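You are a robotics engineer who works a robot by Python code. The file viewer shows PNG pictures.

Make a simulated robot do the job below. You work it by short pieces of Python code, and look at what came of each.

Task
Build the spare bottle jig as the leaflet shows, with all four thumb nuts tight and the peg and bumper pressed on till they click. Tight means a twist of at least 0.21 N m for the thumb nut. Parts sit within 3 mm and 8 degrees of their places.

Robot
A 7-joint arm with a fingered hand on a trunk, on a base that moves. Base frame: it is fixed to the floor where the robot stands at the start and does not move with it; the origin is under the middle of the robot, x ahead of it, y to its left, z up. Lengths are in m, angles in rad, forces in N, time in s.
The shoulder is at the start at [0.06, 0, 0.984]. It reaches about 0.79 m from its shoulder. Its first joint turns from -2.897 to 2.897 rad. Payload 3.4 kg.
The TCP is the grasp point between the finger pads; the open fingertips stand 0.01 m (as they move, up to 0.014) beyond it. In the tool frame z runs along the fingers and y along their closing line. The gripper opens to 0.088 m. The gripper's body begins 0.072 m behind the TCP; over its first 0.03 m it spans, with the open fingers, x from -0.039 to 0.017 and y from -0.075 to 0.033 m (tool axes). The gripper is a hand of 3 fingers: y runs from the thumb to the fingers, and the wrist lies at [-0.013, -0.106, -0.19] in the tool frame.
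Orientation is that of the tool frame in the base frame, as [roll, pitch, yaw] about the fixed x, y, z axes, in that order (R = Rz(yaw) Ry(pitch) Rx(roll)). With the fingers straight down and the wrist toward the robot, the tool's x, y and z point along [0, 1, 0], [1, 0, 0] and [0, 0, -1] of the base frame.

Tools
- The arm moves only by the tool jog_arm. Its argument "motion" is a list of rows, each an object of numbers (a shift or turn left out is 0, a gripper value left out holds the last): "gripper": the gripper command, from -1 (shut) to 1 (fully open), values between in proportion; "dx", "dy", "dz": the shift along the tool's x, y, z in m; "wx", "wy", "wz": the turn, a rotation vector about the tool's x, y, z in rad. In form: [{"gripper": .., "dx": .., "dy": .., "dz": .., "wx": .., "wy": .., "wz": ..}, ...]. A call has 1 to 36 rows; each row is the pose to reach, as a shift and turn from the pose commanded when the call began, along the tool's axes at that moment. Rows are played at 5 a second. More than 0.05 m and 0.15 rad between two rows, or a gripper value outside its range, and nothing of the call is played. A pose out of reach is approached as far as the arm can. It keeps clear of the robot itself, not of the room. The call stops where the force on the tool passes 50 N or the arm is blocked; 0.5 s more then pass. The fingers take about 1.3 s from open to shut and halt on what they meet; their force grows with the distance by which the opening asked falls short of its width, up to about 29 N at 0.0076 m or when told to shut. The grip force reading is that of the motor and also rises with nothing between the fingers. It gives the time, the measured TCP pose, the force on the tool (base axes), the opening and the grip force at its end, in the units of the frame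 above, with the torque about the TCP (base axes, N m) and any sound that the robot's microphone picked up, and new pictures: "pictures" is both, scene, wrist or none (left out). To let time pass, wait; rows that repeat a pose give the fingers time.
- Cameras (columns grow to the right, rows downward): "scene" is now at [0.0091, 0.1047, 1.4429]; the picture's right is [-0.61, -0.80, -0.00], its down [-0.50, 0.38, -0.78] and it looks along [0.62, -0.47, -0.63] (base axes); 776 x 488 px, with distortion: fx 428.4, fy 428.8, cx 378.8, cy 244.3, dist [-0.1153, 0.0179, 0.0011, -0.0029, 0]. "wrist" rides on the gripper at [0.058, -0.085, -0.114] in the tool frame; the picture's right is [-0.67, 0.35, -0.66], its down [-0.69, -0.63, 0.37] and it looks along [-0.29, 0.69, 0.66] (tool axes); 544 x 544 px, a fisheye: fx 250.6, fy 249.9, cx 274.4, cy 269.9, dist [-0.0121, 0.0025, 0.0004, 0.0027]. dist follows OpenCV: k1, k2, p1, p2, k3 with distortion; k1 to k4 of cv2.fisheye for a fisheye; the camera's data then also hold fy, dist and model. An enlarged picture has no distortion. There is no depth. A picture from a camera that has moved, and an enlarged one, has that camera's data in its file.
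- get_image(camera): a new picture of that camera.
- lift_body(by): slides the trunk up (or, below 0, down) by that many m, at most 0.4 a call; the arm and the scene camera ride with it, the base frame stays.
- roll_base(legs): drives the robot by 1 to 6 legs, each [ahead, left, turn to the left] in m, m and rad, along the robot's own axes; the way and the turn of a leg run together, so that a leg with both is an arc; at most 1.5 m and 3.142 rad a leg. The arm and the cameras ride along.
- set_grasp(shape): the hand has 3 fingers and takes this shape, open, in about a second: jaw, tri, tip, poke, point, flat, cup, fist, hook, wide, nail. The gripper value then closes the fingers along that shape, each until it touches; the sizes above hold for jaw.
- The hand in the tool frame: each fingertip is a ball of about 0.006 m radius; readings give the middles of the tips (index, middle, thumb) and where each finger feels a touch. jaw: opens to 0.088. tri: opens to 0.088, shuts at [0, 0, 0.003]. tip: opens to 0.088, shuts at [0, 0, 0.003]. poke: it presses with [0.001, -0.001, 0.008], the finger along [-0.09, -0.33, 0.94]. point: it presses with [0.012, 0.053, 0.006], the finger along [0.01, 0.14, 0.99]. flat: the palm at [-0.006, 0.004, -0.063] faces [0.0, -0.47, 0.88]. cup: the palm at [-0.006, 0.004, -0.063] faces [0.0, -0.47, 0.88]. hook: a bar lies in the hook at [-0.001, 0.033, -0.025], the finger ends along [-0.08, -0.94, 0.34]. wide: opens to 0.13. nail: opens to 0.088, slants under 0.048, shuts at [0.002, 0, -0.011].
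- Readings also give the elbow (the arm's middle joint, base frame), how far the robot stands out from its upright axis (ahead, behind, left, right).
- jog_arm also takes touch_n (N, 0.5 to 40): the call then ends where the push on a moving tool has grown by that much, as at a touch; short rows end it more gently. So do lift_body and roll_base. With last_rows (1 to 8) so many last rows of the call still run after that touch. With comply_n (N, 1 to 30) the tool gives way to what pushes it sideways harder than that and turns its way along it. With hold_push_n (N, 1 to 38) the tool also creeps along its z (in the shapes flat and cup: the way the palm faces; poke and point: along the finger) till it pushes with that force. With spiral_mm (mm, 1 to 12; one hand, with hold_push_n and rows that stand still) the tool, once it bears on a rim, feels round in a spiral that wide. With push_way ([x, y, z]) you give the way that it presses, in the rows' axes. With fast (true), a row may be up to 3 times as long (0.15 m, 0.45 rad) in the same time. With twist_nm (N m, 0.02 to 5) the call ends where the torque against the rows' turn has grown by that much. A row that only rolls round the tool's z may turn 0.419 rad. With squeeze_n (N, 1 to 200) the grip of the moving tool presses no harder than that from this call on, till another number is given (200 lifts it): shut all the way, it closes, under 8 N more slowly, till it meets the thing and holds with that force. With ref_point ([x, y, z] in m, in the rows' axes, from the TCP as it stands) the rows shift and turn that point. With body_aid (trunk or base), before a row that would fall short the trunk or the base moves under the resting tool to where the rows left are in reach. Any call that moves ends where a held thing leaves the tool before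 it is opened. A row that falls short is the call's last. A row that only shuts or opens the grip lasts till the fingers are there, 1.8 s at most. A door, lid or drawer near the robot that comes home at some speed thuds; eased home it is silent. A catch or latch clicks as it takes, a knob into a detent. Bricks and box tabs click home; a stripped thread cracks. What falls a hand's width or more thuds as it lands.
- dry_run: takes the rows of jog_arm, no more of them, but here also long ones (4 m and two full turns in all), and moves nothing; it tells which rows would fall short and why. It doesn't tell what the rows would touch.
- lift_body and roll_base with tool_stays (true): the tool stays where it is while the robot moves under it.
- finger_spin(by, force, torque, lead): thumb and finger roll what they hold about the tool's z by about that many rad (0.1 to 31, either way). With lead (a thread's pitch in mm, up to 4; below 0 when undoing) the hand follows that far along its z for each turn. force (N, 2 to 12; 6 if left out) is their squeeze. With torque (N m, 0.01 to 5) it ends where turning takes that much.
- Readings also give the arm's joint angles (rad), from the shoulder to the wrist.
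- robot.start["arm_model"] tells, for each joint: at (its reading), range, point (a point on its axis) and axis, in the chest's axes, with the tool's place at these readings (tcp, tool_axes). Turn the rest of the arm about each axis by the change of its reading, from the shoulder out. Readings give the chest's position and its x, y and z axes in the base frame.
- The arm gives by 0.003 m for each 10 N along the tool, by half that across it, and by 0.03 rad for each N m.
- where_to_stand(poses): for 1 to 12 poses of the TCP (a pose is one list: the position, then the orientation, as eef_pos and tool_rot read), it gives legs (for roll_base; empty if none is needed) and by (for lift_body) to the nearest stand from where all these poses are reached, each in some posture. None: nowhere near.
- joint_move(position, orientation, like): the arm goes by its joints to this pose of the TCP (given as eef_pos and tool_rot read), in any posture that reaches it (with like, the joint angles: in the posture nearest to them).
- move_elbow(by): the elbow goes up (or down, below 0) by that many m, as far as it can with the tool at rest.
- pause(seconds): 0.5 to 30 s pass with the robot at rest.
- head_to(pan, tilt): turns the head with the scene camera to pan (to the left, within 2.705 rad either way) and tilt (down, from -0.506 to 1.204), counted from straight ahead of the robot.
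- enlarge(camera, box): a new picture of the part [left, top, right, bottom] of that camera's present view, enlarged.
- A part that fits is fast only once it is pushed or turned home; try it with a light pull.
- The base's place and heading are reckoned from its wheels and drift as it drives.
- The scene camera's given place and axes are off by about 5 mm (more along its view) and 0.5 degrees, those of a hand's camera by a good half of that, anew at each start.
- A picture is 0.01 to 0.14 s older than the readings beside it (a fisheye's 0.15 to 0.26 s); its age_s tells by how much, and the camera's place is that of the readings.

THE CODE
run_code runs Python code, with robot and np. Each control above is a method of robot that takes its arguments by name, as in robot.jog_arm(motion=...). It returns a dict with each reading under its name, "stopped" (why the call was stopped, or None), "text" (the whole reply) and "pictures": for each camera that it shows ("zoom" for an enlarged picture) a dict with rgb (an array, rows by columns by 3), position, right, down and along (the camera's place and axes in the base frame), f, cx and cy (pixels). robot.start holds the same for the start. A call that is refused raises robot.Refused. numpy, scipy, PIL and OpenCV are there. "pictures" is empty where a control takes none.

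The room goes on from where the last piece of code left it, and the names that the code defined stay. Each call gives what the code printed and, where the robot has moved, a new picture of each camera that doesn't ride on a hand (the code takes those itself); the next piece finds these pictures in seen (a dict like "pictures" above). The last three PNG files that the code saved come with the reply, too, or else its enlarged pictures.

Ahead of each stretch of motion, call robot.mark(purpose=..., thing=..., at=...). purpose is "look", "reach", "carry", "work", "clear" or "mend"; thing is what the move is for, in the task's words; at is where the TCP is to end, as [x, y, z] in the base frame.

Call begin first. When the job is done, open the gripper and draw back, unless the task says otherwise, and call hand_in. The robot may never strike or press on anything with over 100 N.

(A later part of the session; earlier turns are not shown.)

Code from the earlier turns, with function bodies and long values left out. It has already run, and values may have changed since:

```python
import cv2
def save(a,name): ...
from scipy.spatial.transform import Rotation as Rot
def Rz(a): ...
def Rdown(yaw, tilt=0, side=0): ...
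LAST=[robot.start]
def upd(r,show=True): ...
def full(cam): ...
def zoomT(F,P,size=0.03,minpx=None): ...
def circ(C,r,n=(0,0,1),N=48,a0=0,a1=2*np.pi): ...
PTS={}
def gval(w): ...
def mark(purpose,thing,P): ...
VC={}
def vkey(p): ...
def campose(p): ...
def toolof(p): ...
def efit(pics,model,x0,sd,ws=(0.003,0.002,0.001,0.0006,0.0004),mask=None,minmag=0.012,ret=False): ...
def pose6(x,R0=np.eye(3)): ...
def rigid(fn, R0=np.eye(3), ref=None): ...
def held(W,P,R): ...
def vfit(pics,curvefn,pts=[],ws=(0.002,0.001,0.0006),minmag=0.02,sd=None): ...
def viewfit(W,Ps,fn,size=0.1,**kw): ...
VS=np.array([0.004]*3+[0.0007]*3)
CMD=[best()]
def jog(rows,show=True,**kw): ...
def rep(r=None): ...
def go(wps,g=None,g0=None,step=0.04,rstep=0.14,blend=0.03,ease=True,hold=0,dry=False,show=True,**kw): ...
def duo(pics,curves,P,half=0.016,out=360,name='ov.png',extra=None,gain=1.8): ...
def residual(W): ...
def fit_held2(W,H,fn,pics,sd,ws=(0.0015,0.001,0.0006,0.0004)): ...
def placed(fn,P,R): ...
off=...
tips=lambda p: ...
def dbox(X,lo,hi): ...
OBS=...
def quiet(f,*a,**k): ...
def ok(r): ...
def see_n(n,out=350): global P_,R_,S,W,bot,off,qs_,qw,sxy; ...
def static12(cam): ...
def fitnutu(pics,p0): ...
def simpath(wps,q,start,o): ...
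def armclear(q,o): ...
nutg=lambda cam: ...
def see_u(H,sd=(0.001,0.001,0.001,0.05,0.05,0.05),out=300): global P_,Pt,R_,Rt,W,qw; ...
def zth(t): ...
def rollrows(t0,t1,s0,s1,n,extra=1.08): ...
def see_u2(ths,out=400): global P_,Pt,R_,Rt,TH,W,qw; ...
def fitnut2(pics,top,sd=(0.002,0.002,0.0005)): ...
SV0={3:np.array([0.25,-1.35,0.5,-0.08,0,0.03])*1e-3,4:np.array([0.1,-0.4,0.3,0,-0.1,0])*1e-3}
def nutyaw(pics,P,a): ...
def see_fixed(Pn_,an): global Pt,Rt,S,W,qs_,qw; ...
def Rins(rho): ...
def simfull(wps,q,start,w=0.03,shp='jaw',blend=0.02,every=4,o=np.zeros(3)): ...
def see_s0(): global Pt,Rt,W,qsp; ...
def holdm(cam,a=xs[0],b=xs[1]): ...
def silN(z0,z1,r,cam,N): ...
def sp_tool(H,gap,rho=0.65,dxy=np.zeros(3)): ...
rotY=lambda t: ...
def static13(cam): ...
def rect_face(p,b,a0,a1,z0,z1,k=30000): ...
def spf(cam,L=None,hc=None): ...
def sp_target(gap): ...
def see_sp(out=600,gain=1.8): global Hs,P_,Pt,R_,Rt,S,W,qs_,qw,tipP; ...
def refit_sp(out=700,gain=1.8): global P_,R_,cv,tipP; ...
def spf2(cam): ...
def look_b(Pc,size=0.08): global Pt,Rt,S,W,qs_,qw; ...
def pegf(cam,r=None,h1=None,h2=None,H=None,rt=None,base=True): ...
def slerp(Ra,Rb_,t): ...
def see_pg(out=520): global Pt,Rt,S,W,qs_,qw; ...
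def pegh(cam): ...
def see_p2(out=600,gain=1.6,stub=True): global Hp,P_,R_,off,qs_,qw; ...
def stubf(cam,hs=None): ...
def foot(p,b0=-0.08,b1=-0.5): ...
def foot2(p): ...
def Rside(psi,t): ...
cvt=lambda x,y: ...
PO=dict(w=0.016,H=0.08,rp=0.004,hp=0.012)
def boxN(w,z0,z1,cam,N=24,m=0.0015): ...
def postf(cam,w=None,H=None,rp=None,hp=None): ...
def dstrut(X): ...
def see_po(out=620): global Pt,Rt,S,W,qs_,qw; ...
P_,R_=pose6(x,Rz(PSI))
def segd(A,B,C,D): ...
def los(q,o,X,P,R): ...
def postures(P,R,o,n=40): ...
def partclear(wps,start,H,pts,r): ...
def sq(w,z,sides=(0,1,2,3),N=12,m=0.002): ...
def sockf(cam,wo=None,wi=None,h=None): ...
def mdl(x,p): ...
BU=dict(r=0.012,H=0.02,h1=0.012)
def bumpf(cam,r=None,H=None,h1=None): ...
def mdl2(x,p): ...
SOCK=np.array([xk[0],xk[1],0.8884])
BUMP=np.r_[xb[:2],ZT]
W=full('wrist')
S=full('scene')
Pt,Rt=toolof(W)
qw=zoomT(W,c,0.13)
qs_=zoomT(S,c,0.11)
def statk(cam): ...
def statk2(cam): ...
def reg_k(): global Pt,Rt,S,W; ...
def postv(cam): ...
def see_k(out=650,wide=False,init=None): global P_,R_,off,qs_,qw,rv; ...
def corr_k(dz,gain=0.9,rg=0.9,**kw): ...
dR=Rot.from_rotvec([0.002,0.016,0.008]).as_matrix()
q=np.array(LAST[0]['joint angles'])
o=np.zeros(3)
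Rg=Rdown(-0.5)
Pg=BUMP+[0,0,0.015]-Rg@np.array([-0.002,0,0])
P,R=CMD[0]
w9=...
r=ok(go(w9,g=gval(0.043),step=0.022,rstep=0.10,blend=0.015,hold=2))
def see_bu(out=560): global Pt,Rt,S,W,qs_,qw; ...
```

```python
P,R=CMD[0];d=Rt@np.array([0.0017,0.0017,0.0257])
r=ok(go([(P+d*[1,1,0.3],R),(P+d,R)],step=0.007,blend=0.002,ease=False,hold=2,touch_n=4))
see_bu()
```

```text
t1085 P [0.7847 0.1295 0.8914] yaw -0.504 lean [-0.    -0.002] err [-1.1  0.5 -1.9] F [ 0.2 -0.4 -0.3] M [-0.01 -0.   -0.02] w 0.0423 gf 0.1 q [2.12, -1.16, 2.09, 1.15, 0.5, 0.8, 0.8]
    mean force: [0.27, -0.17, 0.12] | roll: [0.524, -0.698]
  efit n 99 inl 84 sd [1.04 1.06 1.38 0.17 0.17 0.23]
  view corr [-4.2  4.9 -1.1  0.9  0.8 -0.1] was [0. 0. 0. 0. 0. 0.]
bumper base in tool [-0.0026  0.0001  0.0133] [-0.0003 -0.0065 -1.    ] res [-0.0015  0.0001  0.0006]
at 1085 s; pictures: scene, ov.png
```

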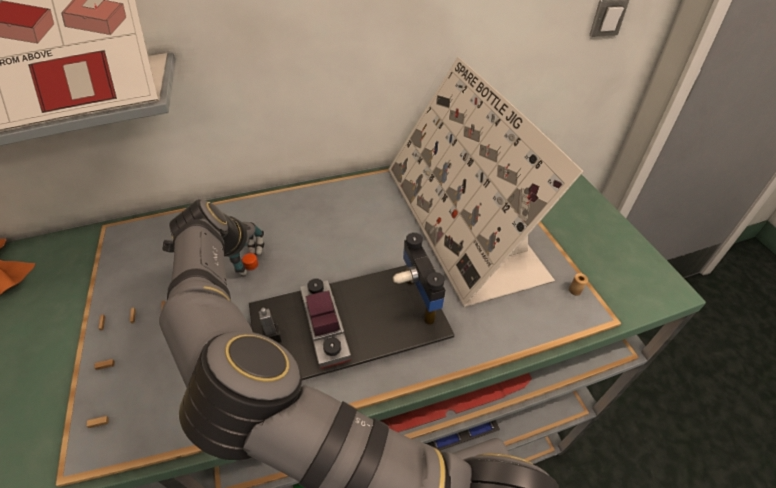

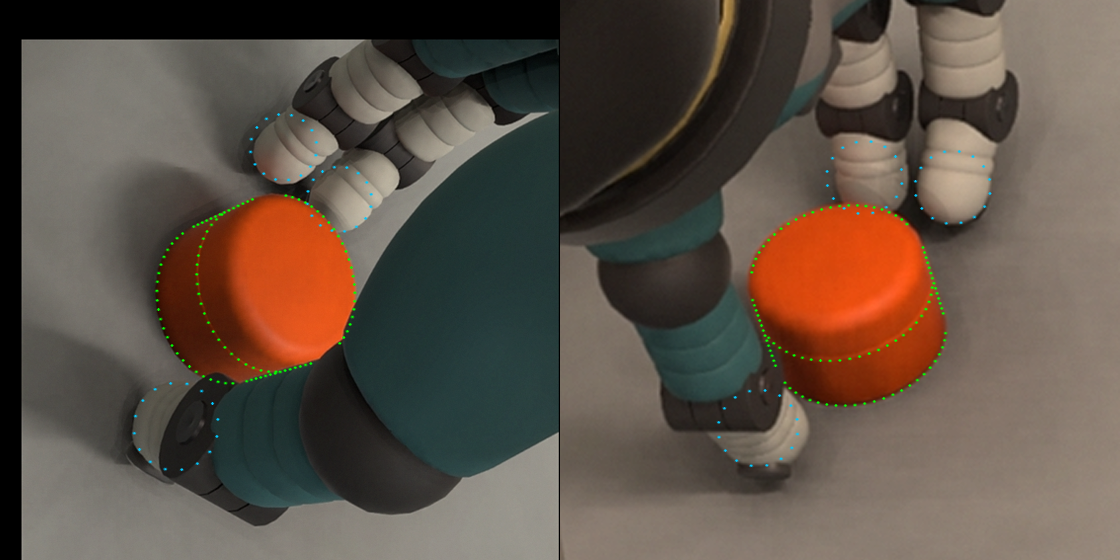

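```python
p=zoomT(S,SOCK+[0,0,0.04],0.09);quiet(vfit,[p],statk,ws=(0.001,0.0006,0.0004),sd=VS*0.12,minmag=0.006)
def postu(cam):
    cs=postf(cam);return [c[c[:,2]>0.027] for c in cs if (c[:,2]>0.027).sum()>3]
m=rigid(postu,Rz(-np.pi/2));x=efit([p],m,np.r_[SOCK-[0,0,0.0004],0,0,0],[0.0004,0.0004,0.0002,0.02,0.02,0.02],ws=(0.0015,0.001,0.0006,0.0004))
PPo,RPo=pose6(x,Rz(-np.pi/2));PIN=PPo+RPo[:,2]*(PO['H']+PO['hp']);print(x,PIN)
duo([p],lambda p:m(x,p),SOCK+[0,0,0.05],0.04,out=500,gain=1.8,name='a.png')
r=ok(jog([dict(gripper=gval(0.033)),dict(gripper=-1.0),dict(gripper=-1.0)],squeeze_n=12));print(r['fingertips'])
see_bu()
```

```text
efit n 121 inl 114 sd [0.37 0.18 0.2  3.   5.53 7.77]
[ 0.6021  0.1082  0.888  -0.0024 -0.0043  0.0045] [0.6018 0.1084 0.9685]
t1087 P [0.7847 0.1296 0.8915] yaw -0.504 lean [-0.    -0.002] err [-0.8  0.7 -1.3] F [-0.3  0.2 -0.3] M [-0.01 -0.01  0.03] w 0.0202 gf 8.5 q [2.12, -1.16, 2.09, 1.15, 0.5, 0.8, 0.8]
    mean force: [0.07, 0.0, 0.03] | touch: [[0.0028, 0.0106, 0.0018], [-0.0093, 0.0105, 0.0015], [-0.0001, -0.0133, 0.0011]] | roll: [0.524, -0.698]
[[0.0049, 0.014, 0.0039], [-0.0087, 0.0152, 0.003], [0.0, -0.0178, 0.0022]]
  efit n 98 inl 56 sd [1.05 1.08 1.39 0.18 0.18 0.23]
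  view corr [-0.6  6.1 -1.3  1.2  0.1  0. ] was [0. 0. 0. 0. 0. 0.]
bumper base in tool [-0.0033 -0.0011  0.014 ] [ 0.0028 -0.0075 -1.    ] res [-0.0002  0.0002  0.0012]
at 1087 s; pictures: scene, a.png, ov.png
```

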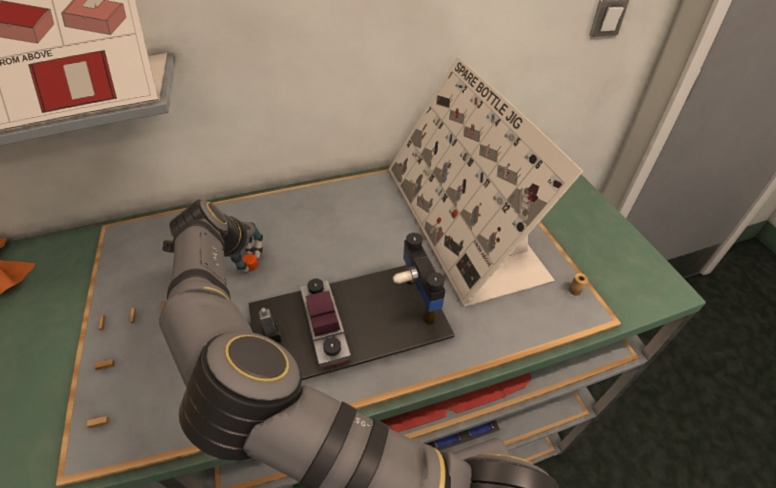

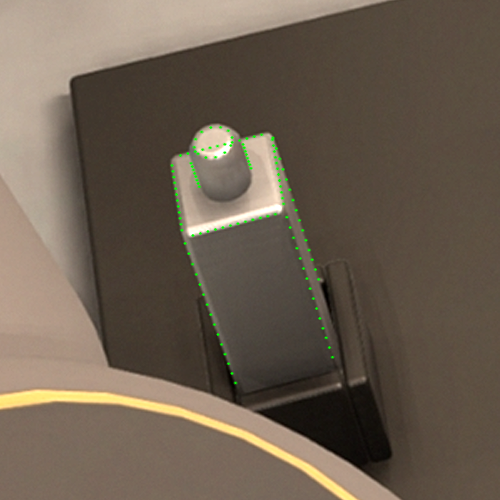

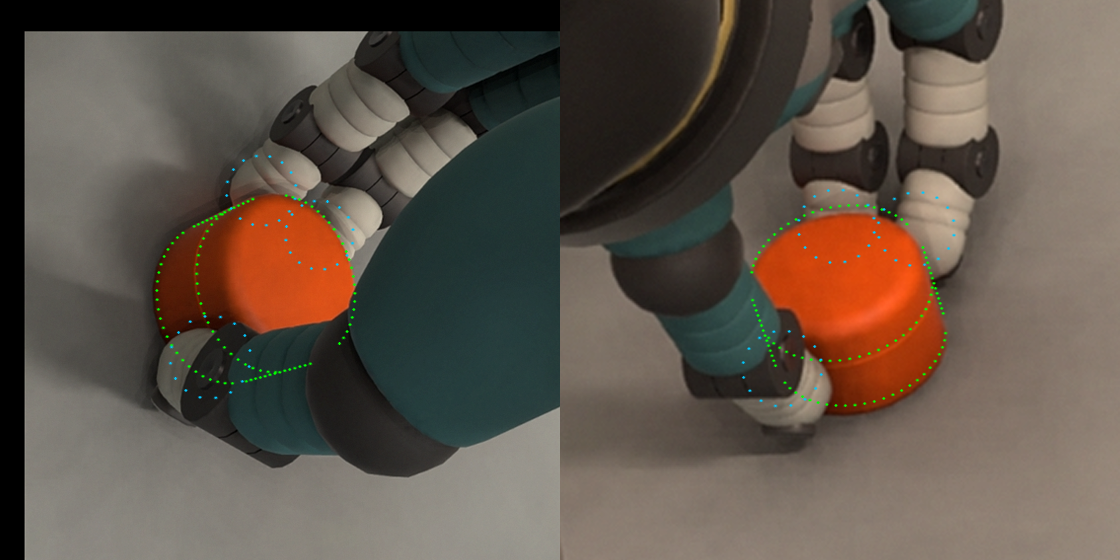

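```python
Hb=(np.array([-0.003,-0.0012,0.0133]),np.diag([1,-1,-1.]))
P,R=CMD[0];Rp=Rdown(-1.0);Pp=PIN+[0,0,0.011]-Rp@Hb[0]
w10=[(P+[0,0,0.02],R),(P+[-0.01,0,0.06],R),(np.array([0.69,0.12,1.012]),slerp(R,Rp,0.55)),(Pp+[0.008,0,0.018],Rp),(Pp,Rp)]
qp2=simfull(w10,np.array(LAST[0]['joint angles']),CMD[0],w=0.027,shp='jaw',every=0);OBS.pop('bump');partclear(w10,CMD[0],Hb,[[0.0137*np.cos(t),0.0137*np.sin(t),0] for t in np.linspace(0,6.28,12)]+[[0,0,0]],0)
mark('carry','bumper',Pp-[0,0,0.022])
r=ok(go(w10,step=0.022,rstep=0.10,blend=0.015,hold=3));print(r['fingertips'])
def statp(cam): return statk(cam)+placed(postu,PPo,RPo)(cam)
def reg_p():
    global W,S,Pt,Rt
    W=full('wrist');S=full('scene');VC[vkey(W)]=np.zeros(6);VC[vkey(S)]=SV0[6].copy()
    quiet(viewfit,W,[SOCK+[0,0,0.04],[0.55,0.13,0.888],[0.67,0.13,0.888],PTS['studN'],PTS['studF']],lambda cam:statk2(cam)+placed(postu,PPo,RPo)(cam),size=0.09,ws=(0.003,0.002,0.001,0.0006),sd=VS*0.35,minmag=0.008)
    p=zoomT(S,SOCK+[0,0,0.035],0.08);quiet(vfit,[p],statp,ws=(0.001,0.0006,0.0004),sd=VS*0.12,minmag=0.006)
    Pt,Rt=toolof(W);print('tool',Pt,'res',residual(W),(VC[vkey(W)]*1e3).round(1),(VC[vkey(S)]*1e3).round(1))
reg_p();c=PIN+[0,0,0.0];qw=zoomT(W,c,0.10);qs_=zoomT(S,c,0.09)
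duo([qw,qs_],lambda p:placed(bumpf,Pt+Rt@Hb[0],Rt@Hb[1])(campose(p)[1]),c,0.045,out=700,gain=1.6,extra=lambda p:statp(campose(p)[1]))
```

```text
err 0.0 margin [0.75 0.34 0.49 0.83 2.37 0.82 1.75] {'mat': (22, 'thumb', 0), 'bump': (5, 'thumb', 0), 'arm': (120, '', 0), 'post': (18, 'thumb', 13)}
{'mat': (0.0092, 0), 'post': (0.0106, 26)}
t1090 P [0.6052 0.1086 0.9932] yaw -0.998 lean [-0.004 -0.003] err [ 0.3 -0.6  0.1] F [-0.8  0.4  0.5] M [0.03 0.01 0.02] w 0.0202 gf 8.4 q [1.42, -0.9, 1.66, 1.73, 0.28, 1.15, 1.27]
    mean force: [-0.02, -0.1, -0.08] | touch: [[0.0031, 0.0098, 0.0013], [-0.0095, 0.0111, 0.0024], [0.0, -0.015, 0.0002]] | roll: [1.396, -1.396]
[[0.0058, 0.0131, 0.0034], [-0.0105, 0.0148, 0.0027], [0.0002, -0.0191, 0.0021]]
tool [0.6053 0.1084 0.9932] res [ 0.0003 -0.0005  0.0004] [ 0.7  3.6 -1.7  0.4 -0.2  0.7] [-0.3  0.1  0.2  0.  -0.1 -0. ]
at 1090 s; pictures: scene, ov.png
```

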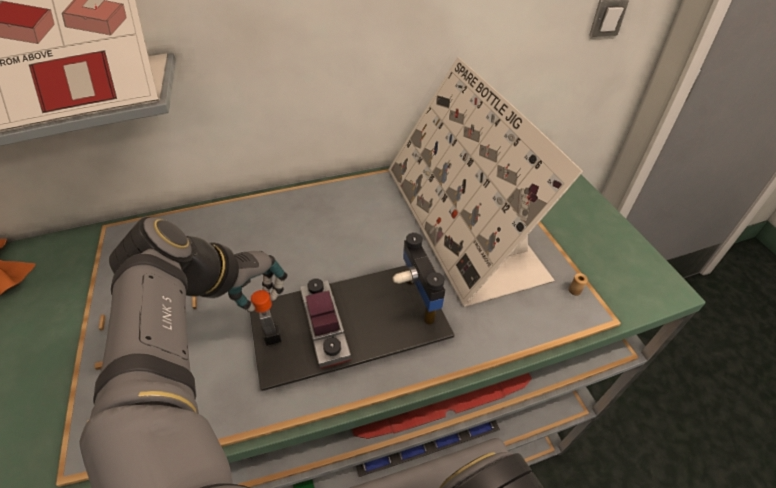

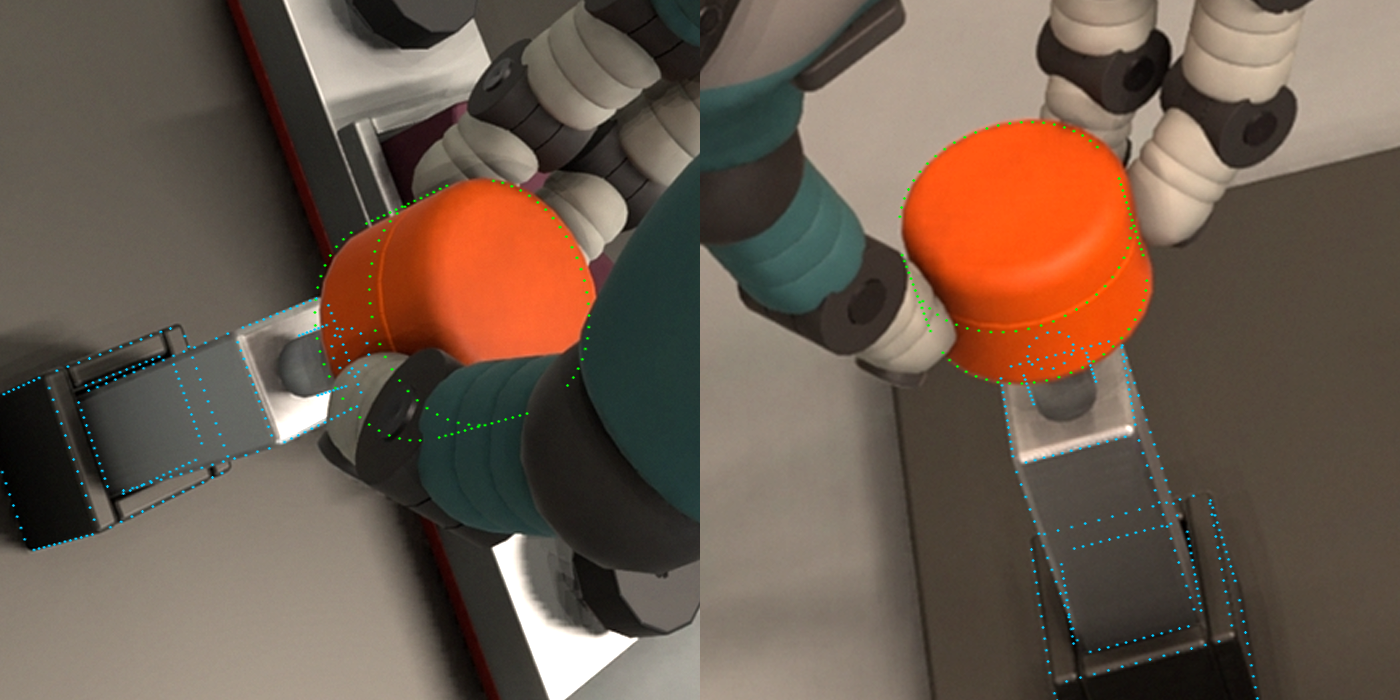

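```python
def bumph(cam):
    r,H,h1=BU['r'],BU['H'],BU['h1'];az=np.arctan2(cam[1],cam[0]);far=np.linalg.norm(cam)>0.3;s=silN(0.001,H-0.002,r,cam,14)
    if far: return [s[0],circ([0,0,0],r-0.0001,N=24,a0=az-0.9,a1=az+1.4),circ([0,0,h1],r,N=24,a0=az-1.0,a1=az+1.4),circ([0,0,H-0.0004],r-0.0005,N=24,a0=az+1.9,a1=az+4.5)]
    return [s[1],circ([0,0,0],r-0.0001,N=24,a0=az-1.3,a1=az+0.1),circ([0,0,h1],r,N=24,a0=az-1.3,a1=az+0.0),circ([0,0,H-0.0004],r-0.0005,N=24,a0=az+3.0,a1=az+4.6)]
def see_b2(out=650,reg=True):
    global qw,qs_,P_,R_,off,rv,PINn
    if reg: reg_p()
    qw=zoomT(W,PIN,0.10);qs_=zoomT(S,PIN,0.09)
    def pt(cam):
        cs=postf(cam);return [c[c[:,2]>0.04] for c in cs if (c[:,2]>0.04).sum()>3 and c[:,2].max()<0.0695]
    m=rigid(pt,RPo);x=quiet(efit,[qw,qs_],m,np.r_[PPo,0,0,0],[0.0002,0.0002,0.0002,0.01,0.01,0.01],ws=(0.001,0.0006,0.0004));Pq,Rq=pose6(x,RPo);PINn=Pq+Rq[:,2]*(PO['H']+PO['hp'])
    P_,R_,cv=fit_held2(W,Hb,bumph,[qw,qs_],[0.0015]*3+[0.04,0.04,1e-4],ws=(0.002,0.0015,0.001,0.0006,0.0004))
    off=P_-PINn;rv=np.cross([0,0,1],R_[:,2]);print('off',(off*1000).round(2),'rot',rv.round(4),'pin',((PINn-PIN)*1e3).round(2))
    duo([qw,qs_],cv,PIN,0.04,out=out,gain=1.6,extra=lambda p:m(x,p))
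see_b2(700,False)
```

```text
efit n 172 inl 168 sd [0.13 0.12 0.09 9.9  9.84 0.1 ]
part [0.6016 0.1072 0.9802] axis [ 0.0239 -0.0174  0.9996] in tool [-0.0036 -0.001   0.013 ]
off [-0.11 -1.16 11.66] rot [ 0.0174  0.0239 -0.    ] pin [-0.   -0.03  0.05]
at 1090 s; pictures: ov.png
```

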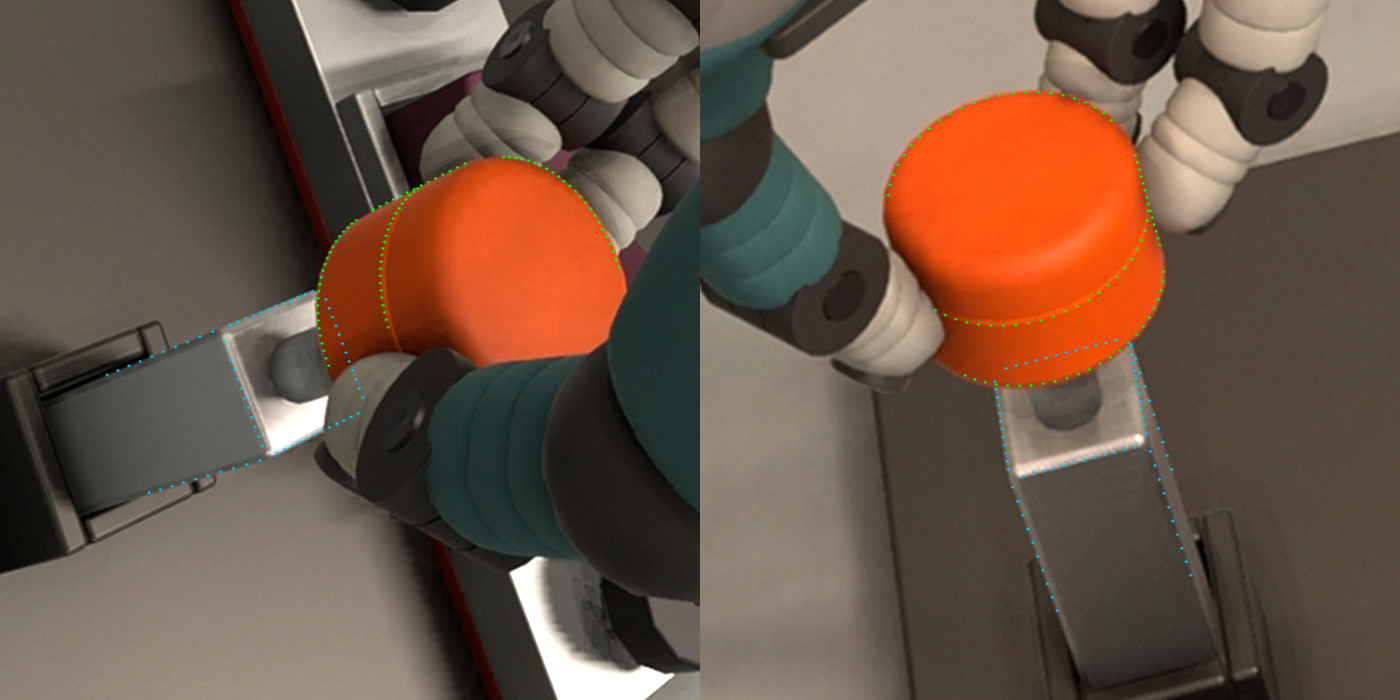

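```python
Hb=held(W,P_,R_)
r=ok(corr_k(-0.0095,gain=0.8,rg=0.6));see_b2()
```

```text
d [-0.0001  0.0011 -0.0095]
t1092 P [0.6052 0.1104 0.9832] yaw -0.999 lean [ 0.017 -0.008] err [ 0.7  0.3 -0.5] F [-0.6  0.2 -0.2] M [ 0.01  0.   -0.01] w 0.0202 gf 8.9 q [1.41, -0.92, 1.68, 1.75, 0.3, 1.11, 1.3]
    mean force: [-0.25, 0.1, -0.22] | touch: [[0.0034, 0.0105, 0.0021], [-0.0092, 0.0109, 0.0021], [0.0004, -0.0152, 0.0017]] | roll: [1.745, -4.712]
tool [0.6058 0.1101 0.9841] res [0.0008 0.     0.0009] [-1.   1.8 -2.6  0.3  0.3  0.5] [-0.3  0.   0.2  0.  -0.1 -0. ]
  efit n 171 inl 164 sd [ 0.13  0.13  0.1  10.66 10.17  0.1 ]
part [0.6024 0.1086 0.9708] axis [-0.0032 -0.0132  0.9999] in tool [-0.0038 -0.0009  0.0133]
off [0.67 0.26 2.25] rot [ 0.0132 -0.0032  0.    ] pin [-0.07 -0.02  0.01]
at 1092 s; pictures: scene, ov.png
```

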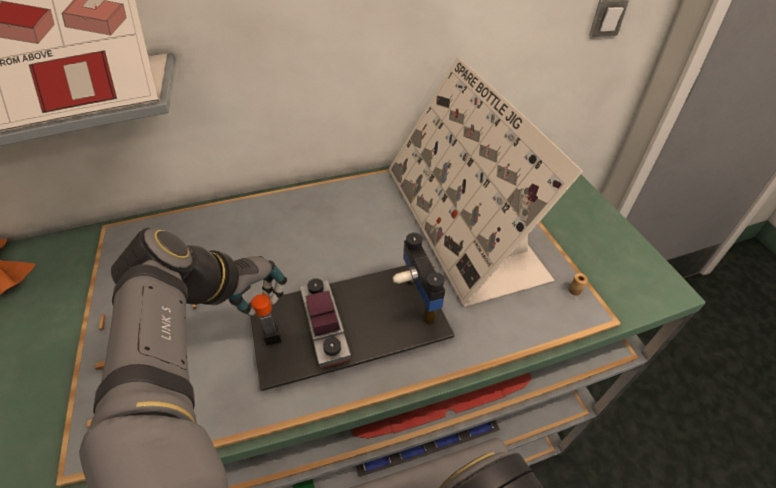

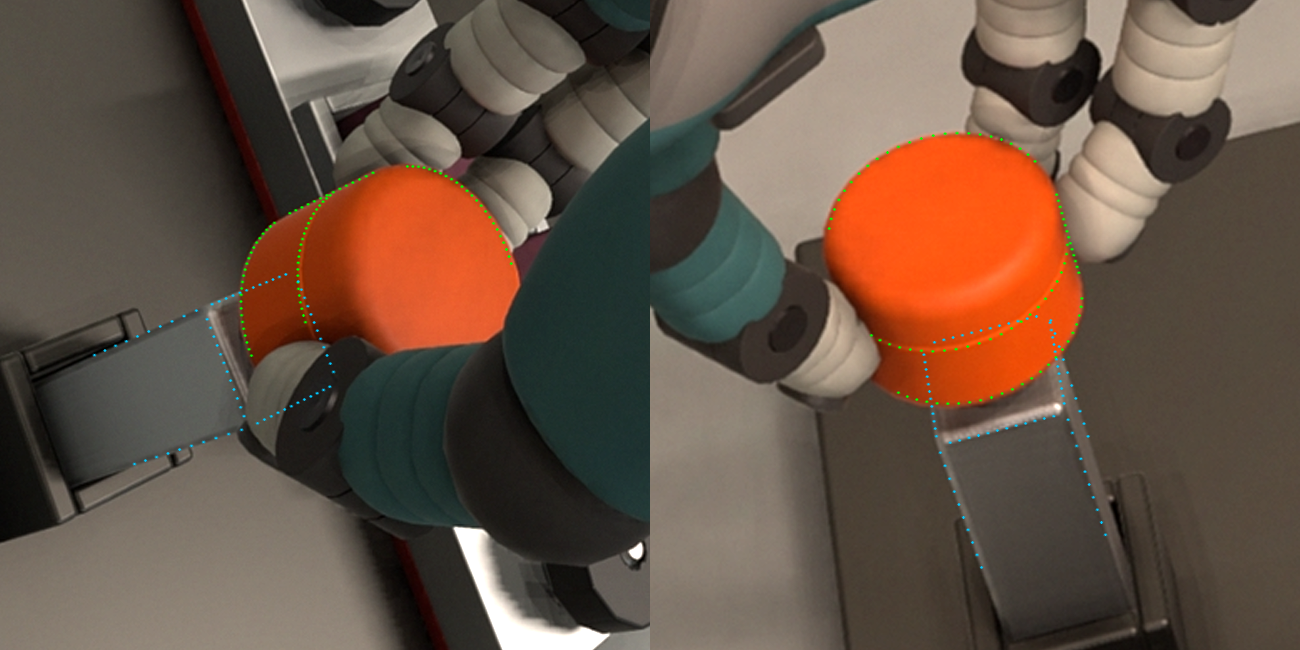

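```python
Hb=held(W,P_,R_)
P,R=CMD[0];mark('work','bumper',P-[0,0,0.014])
r=go([(P+[-0.0005,-0.0002,-0.001],R),(P+[-0.0005,-0.0002,-0.014],R)],step=0.0014,rstep=0.01,blend=0.0002,ease=False,hold=1,touch_n=4);print(r['fingertips'])
see_b2()
```

```text
t1095 P [0.6046 0.1105 0.9709] yaw -0.999 lean [ 0.017 -0.009] err [0.6 0.6 1. ] F [-0.8  0.3  2.7] M [-0.02 -0.    0.  ] w 0.0202 gf 11.5 q [1.42, -0.94, 1.7, 1.76, 0.31, 1.09, 1.3]
    touch: [[0.0042, 0.0101, 0.0015], [-0.0078, 0.0109, 0.0032], [-0.001, -0.0154, 0.001]] | roll: [1.745, -1.222] | heard: snap
[[0.0061, 0.0121, 0.003], [-0.0088, 0.0147, 0.0023], [0.0004, -0.0186, 0.0018]]
tool [0.6057 0.1101 0.9708] res [0.001  0.0001 0.0013] [ 1.8  2.  -1.2  0.6 -0.4  1. ] [-0.2 -0.   0.2  0.  -0.1 -0. ]
  efit n 172 inl 167 sd [0.12 0.13 0.09 9.94 9.69 0.1 ]
part [0.602  0.1084 0.9583] axis [-0.0058  0.0071  1.    ] in tool [-0.0042 -0.0008  0.0125]
off [  0.4   -0.26 -10.18] rot [-0.0071 -0.0058  0.    ] pin [-0.14  0.21 -0.07]
at 1095 s; pictures: scene, ov.png
```

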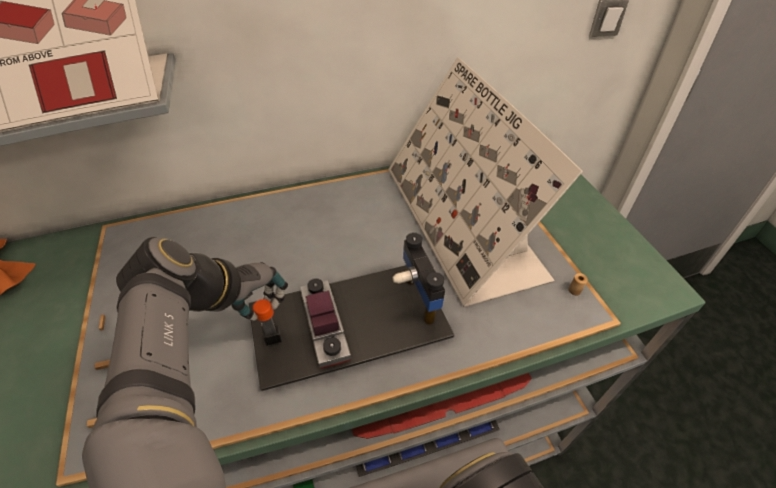

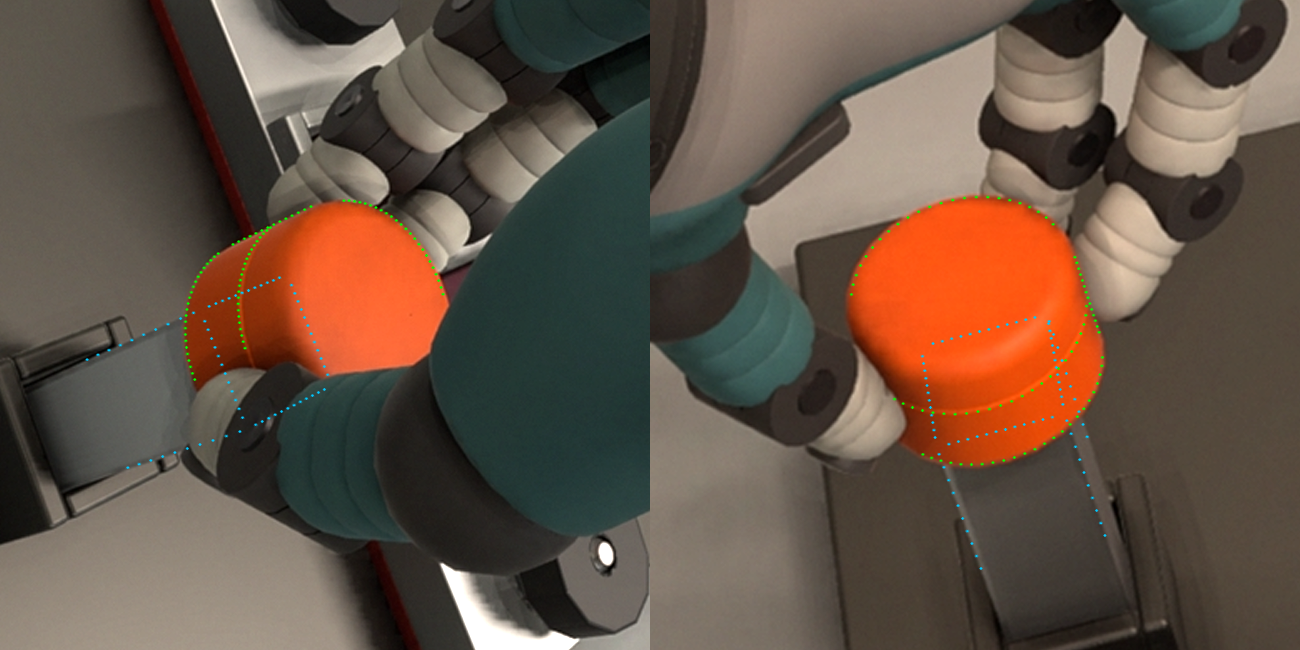

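```python
Hb=held(W,P_,R_)
P,R=CMD[0]
r=go([(P+[0,0,-0.0045],R)],step=0.001,rstep=0.01,blend=0.0002,ease=False,hold=1,touch_n=9);print(r['fingertips'])
see_b2()
```

```text
t1097 STOP: stopped in row 6: the force on the tool changed by as much as was asked; the commanded pos P [0.6049 0.1098 0.9698] yaw -0.999 lean [ 0.019 -0.007] err [0. 0. 0.] F [ 0.4 -0.   3.8] M [-0.01 -0.01  0.01] w 0.0211 gf 12.1 q [1.41, -0.94, 1.7, 1.77, 0.31, 1.08, 1.3]
    touch: [[0.0036, 0.0099, 0.0016], [-0.0084, 0.011, 0.0019], [0.0003, -0.0153, 0.0019]] | roll: [1.745, -1.222]
[[0.0057, 0.0126, 0.0027], [-0.0087, 0.0141, 0.0018], [0.0004, -0.0186, 0.0018]]
tool [0.6052 0.1092 0.9702] res [ 0.0003 -0.0004  0.0009] [ 0.  -0.2 -1.4  0.2 -0.2  0.6] [-0.4 -0.2  0.1  0.  -0.1 -0. ]
  efit n 171 inl 164 sd [ 0.13  0.13  0.09 10.18 10.09  0.1 ]
part [0.6017 0.108  0.9586] axis [-0.0243  0.0064  0.9997] in tool [-0.0038 -0.0011  0.0116]
off [ 0.13 -0.54 -9.87] rot [-0.0064 -0.0243  0.    ] pin [-0.21  0.11 -0.04]
at 1097 s; pictures: scene, ov.png
```

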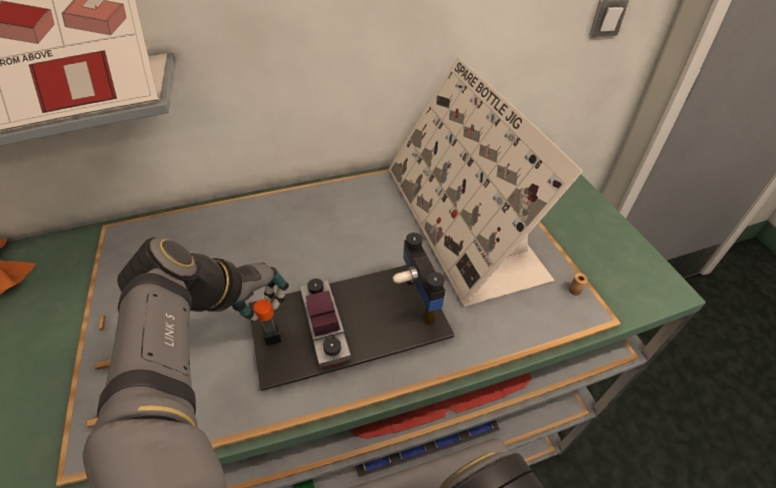

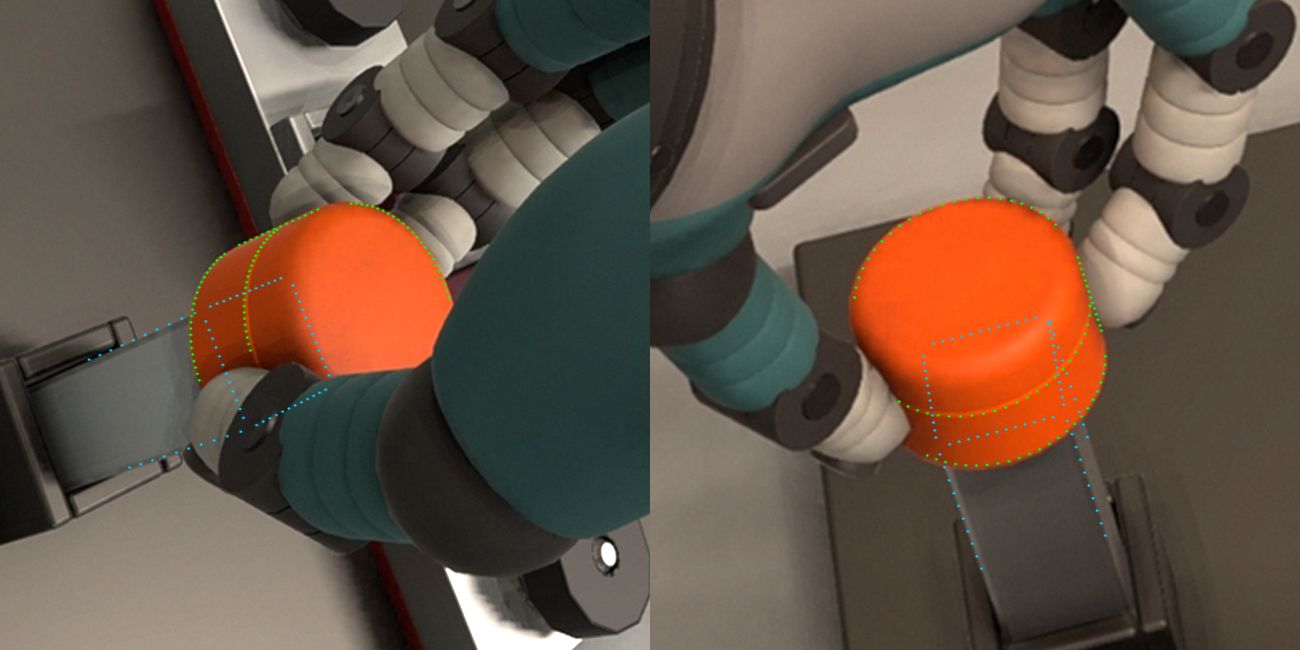

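```python
Hb=held(W,P_,R_)
P,R=CMD[0]
r=ok(go([(P+[0,0,0.0055],R)],step=0.002,rstep=0.01,blend=0.0002,ease=False,hold=0))
r=upd(robot.pause(seconds=2.0),False);rep(r)
see_b2()
```

```text
t1098 P [0.6062 0.1095 0.9727] yaw -0.999 lean [ 0.019 -0.007] err [ 1.5 -0.2 -2. ] F [ 0.4 -0.4 -0.7] M [-0.04 -0.02 -0.02] w 0.0199 gf 8.9 q [1.41, -0.93, 1.69, 1.76, 0.31, 1.09, 1.3]
    touch: [[0.0034, 0.0099, 0.0021], [-0.0087, 0.0113, 0.0034], [-0.001, -0.0154, 0.0009]] | roll: [1.745, -1.396]
t1100 P [0.6062 0.1094 0.9727] yaw -0.999 lean [ 0.017 -0.008] err [0. 0. 0.] F [ 0.   0.3 -0.9] M [ 0.02 -0.01 -0.01] w 0.0196 gf 8.7 q [1.41, -0.93, 1.69, 1.76, 0.31, 1.09, 1.3]
    mean force: [0.11, -0.19, -0.62] | touch: [[0.0033, 0.0098, 0.0019], [-0.0091, 0.0116, 0.0025], [0.0002, -0.0153, 0.001]]
tool [0.6065 0.1088 0.9746] res [ 0.0011 -0.0008  0.0003] [-1.2  0.1 -2.8  0.4  0.6  0.9] [-0.2 -0.3  0.2 -0.  -0.1 -0. ]
  efit n 171 inl 165 sd [ 0.12  0.13  0.09 10.2   9.94  0.1 ]
part [0.6029 0.1071 0.9618] axis [-0.0247  0.0013  0.9997] in tool [-0.004  -0.0008  0.0128]
off [ 0.93 -1.02 -6.68] rot [-0.0013 -0.0247  0.    ] pin [ 0.18 -0.26 -0.05]
at 1100 s; pictures: scene, ov.png
```

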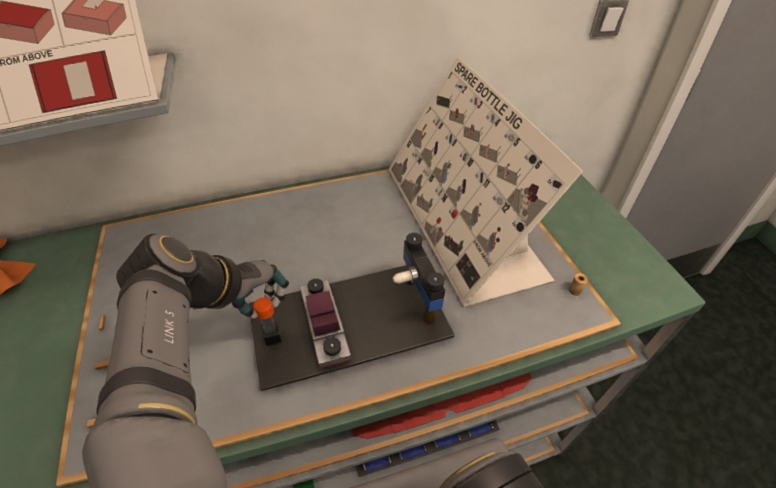

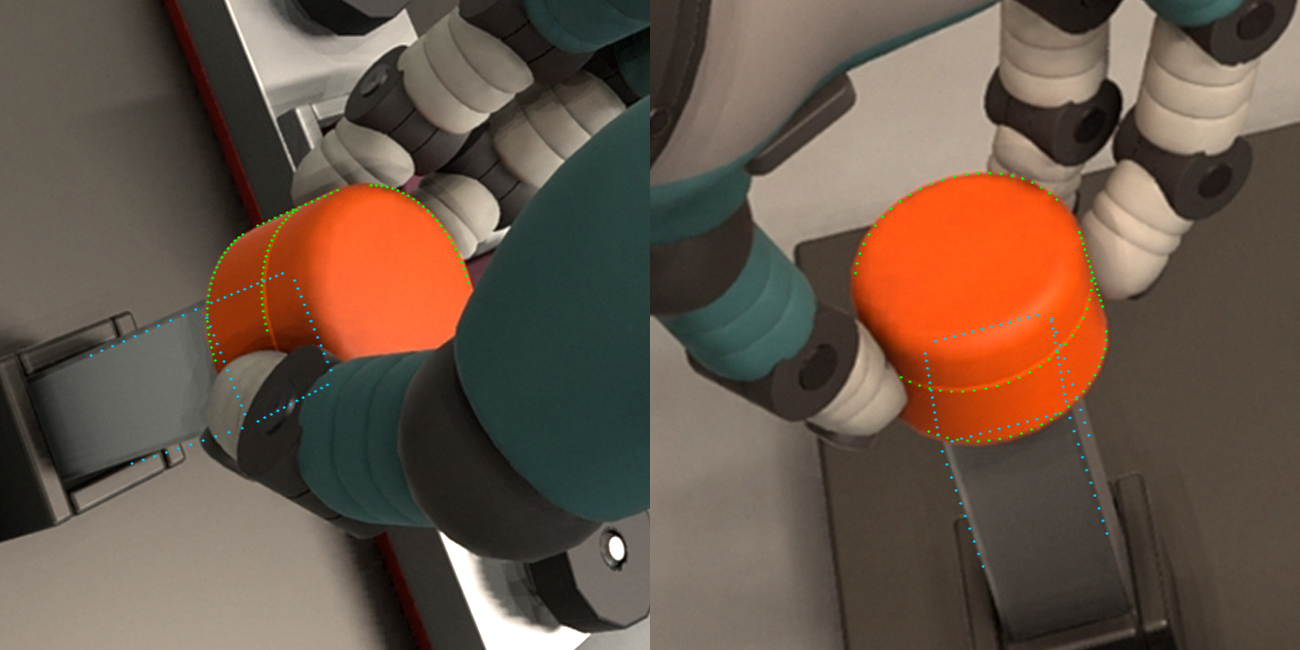

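```python
P,R=CMD[0]
r=go([(P+[-0.0006,0.0006,-0.002],R),(P+[-0.0006,0.0006,-0.008],R)],step=0.0013,rstep=0.01,blend=0.0002,ease=False,hold=1,touch_n=4)
mark('clear','bumper',CMD[0][0]+[0,0,0.06])
r=jog([dict(gripper=gval(0.034)),dict(gripper=gval(0.048)),dict(gripper=gval(0.048))])
Hb=(Hb[0],Hb[1]);see_b2()
```

```text
t1102 STOP: stopped in row 7: the force on the tool changed by as much as was asked; the commanded pos P [0.6044 0.1104 0.9713] yaw -0.999 lean [ 0.017 -0.009] err [0. 0. 0.] F [ 1.  -0.3  0.8] M [-0.03 -0.03  0.03] w 0.0205 gf 11.5 q [1.41, -0.94, 1.7, 1.77, 0.31, 1.09, 1.3]
    touch: [[0.0032, 0.0104, 0.0024], [-0.0084, 0.0114, 0.003], [-0.0014, -0.0141, 0.001]] | roll: [1.745, -1.222]
t1104 P [0.6051 0.1101 0.9707] yaw -0.999 lean [ 0.017 -0.008] err [-0.1 -0.2 -0.5] F [-0.   0.1 -0.1] M [ 0.03  0.01 -0.02] w 0.0465 gf 0.0 q [1.41, -0.94, 1.7, 1.77, 0.31, 1.09, 1.3]
    mean force: [0.09, -0.33, 0.3] | roll: [1.745, -1.222]
tool [0.6044 0.1096 0.97  ] res [-0.0006 -0.0006 -0.0006] [ 1.9  1.6  0.6  0.2 -0.7 -0.1] [-0.2  0.1  0.2  0.  -0.1 -0. ]
  efit n 172 inl 167 sd [0.12 0.12 0.09 9.73 9.81 0.1 ]
part [0.6026 0.1082 0.9582] axis [-0.0007  0.0086  1.    ] in tool [-0.0023  0.      0.0118]
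off [  1.08  -0.36 -10.25] rot [-0.0086 -0.0007  0.    ] pin [-0.2   0.18 -0.03]
at 1104 s; pictures: scene, ov.png
```

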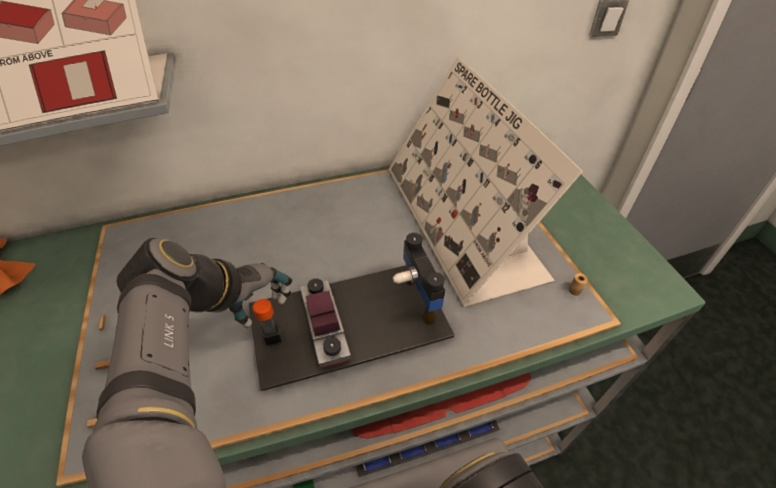

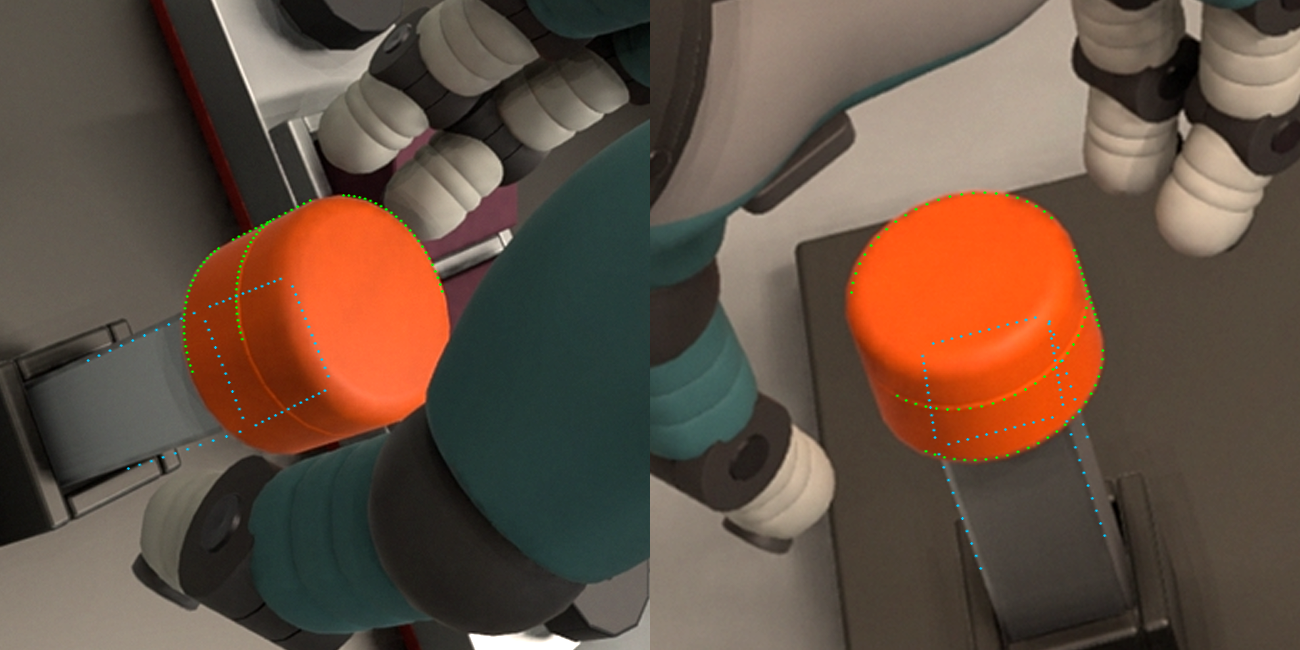

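```python
P,R=CMD[0]
Pe=np.array([0.56,0.20,1.10]);Re=Rdown(-0.7)
w11=[(P+[0,0,0.045],R),(P+[-0.012,0.025,0.085],R),(Pe,Re)]
simfull(w11,np.array(LAST[0]['joint angles']),CMD[0],w=0.048,shp='jaw',every=0)
mark('clear','bumper',Pe)
r=ok(go(w11,g=1.0,g0=0.35,step=0.025,rstep=0.1,blend=0.02,hold=0))
S=full('scene');W=full('wrist');VC[vkey(S)]=SV0[6].copy()
z1=zoomT(S,[0.6,-0.02,0.93],0.25);save(cv2.resize(np.clip(z1['rgb']*1.7,0,255).astype(np.uint8),None,fx=1.6,fy=1.6,interpolation=cv2.INTER_CUBIC),'a.png')
z2=zoomT(W,[0.6,-0.0,0.93],0.25);save(cv2.resize(np.clip(z2['rgb']*1.7,0,255).astype(np.uint8),None,fx=1.6,fy=1.6,interpolation=cv2.INTER_CUBIC),'b.png')
```

```text
err 0.0 margin [1.46 0.55 0.91 0.82 2.57 0.64 1.71] {'post': (24, 'thumb', 0), 'arm': (198, '', 0)}
t1106 P [0.5572 0.2005 1.0999] yaw -0.701 lean [ 0.001 -0.003] err [-2.4 -0.1  0. ] F [ 0.1 -0.7  0.9] M [-0.    0.01 -0.03] w 0.0831 gf 0.2 q [1.21, -0.78, 1.55, 1.48, 0.2, 1.37, 1.15]
    roll: [0.698, 0.0]
at 1106 s; pictures: scene, a.png, b.png
```

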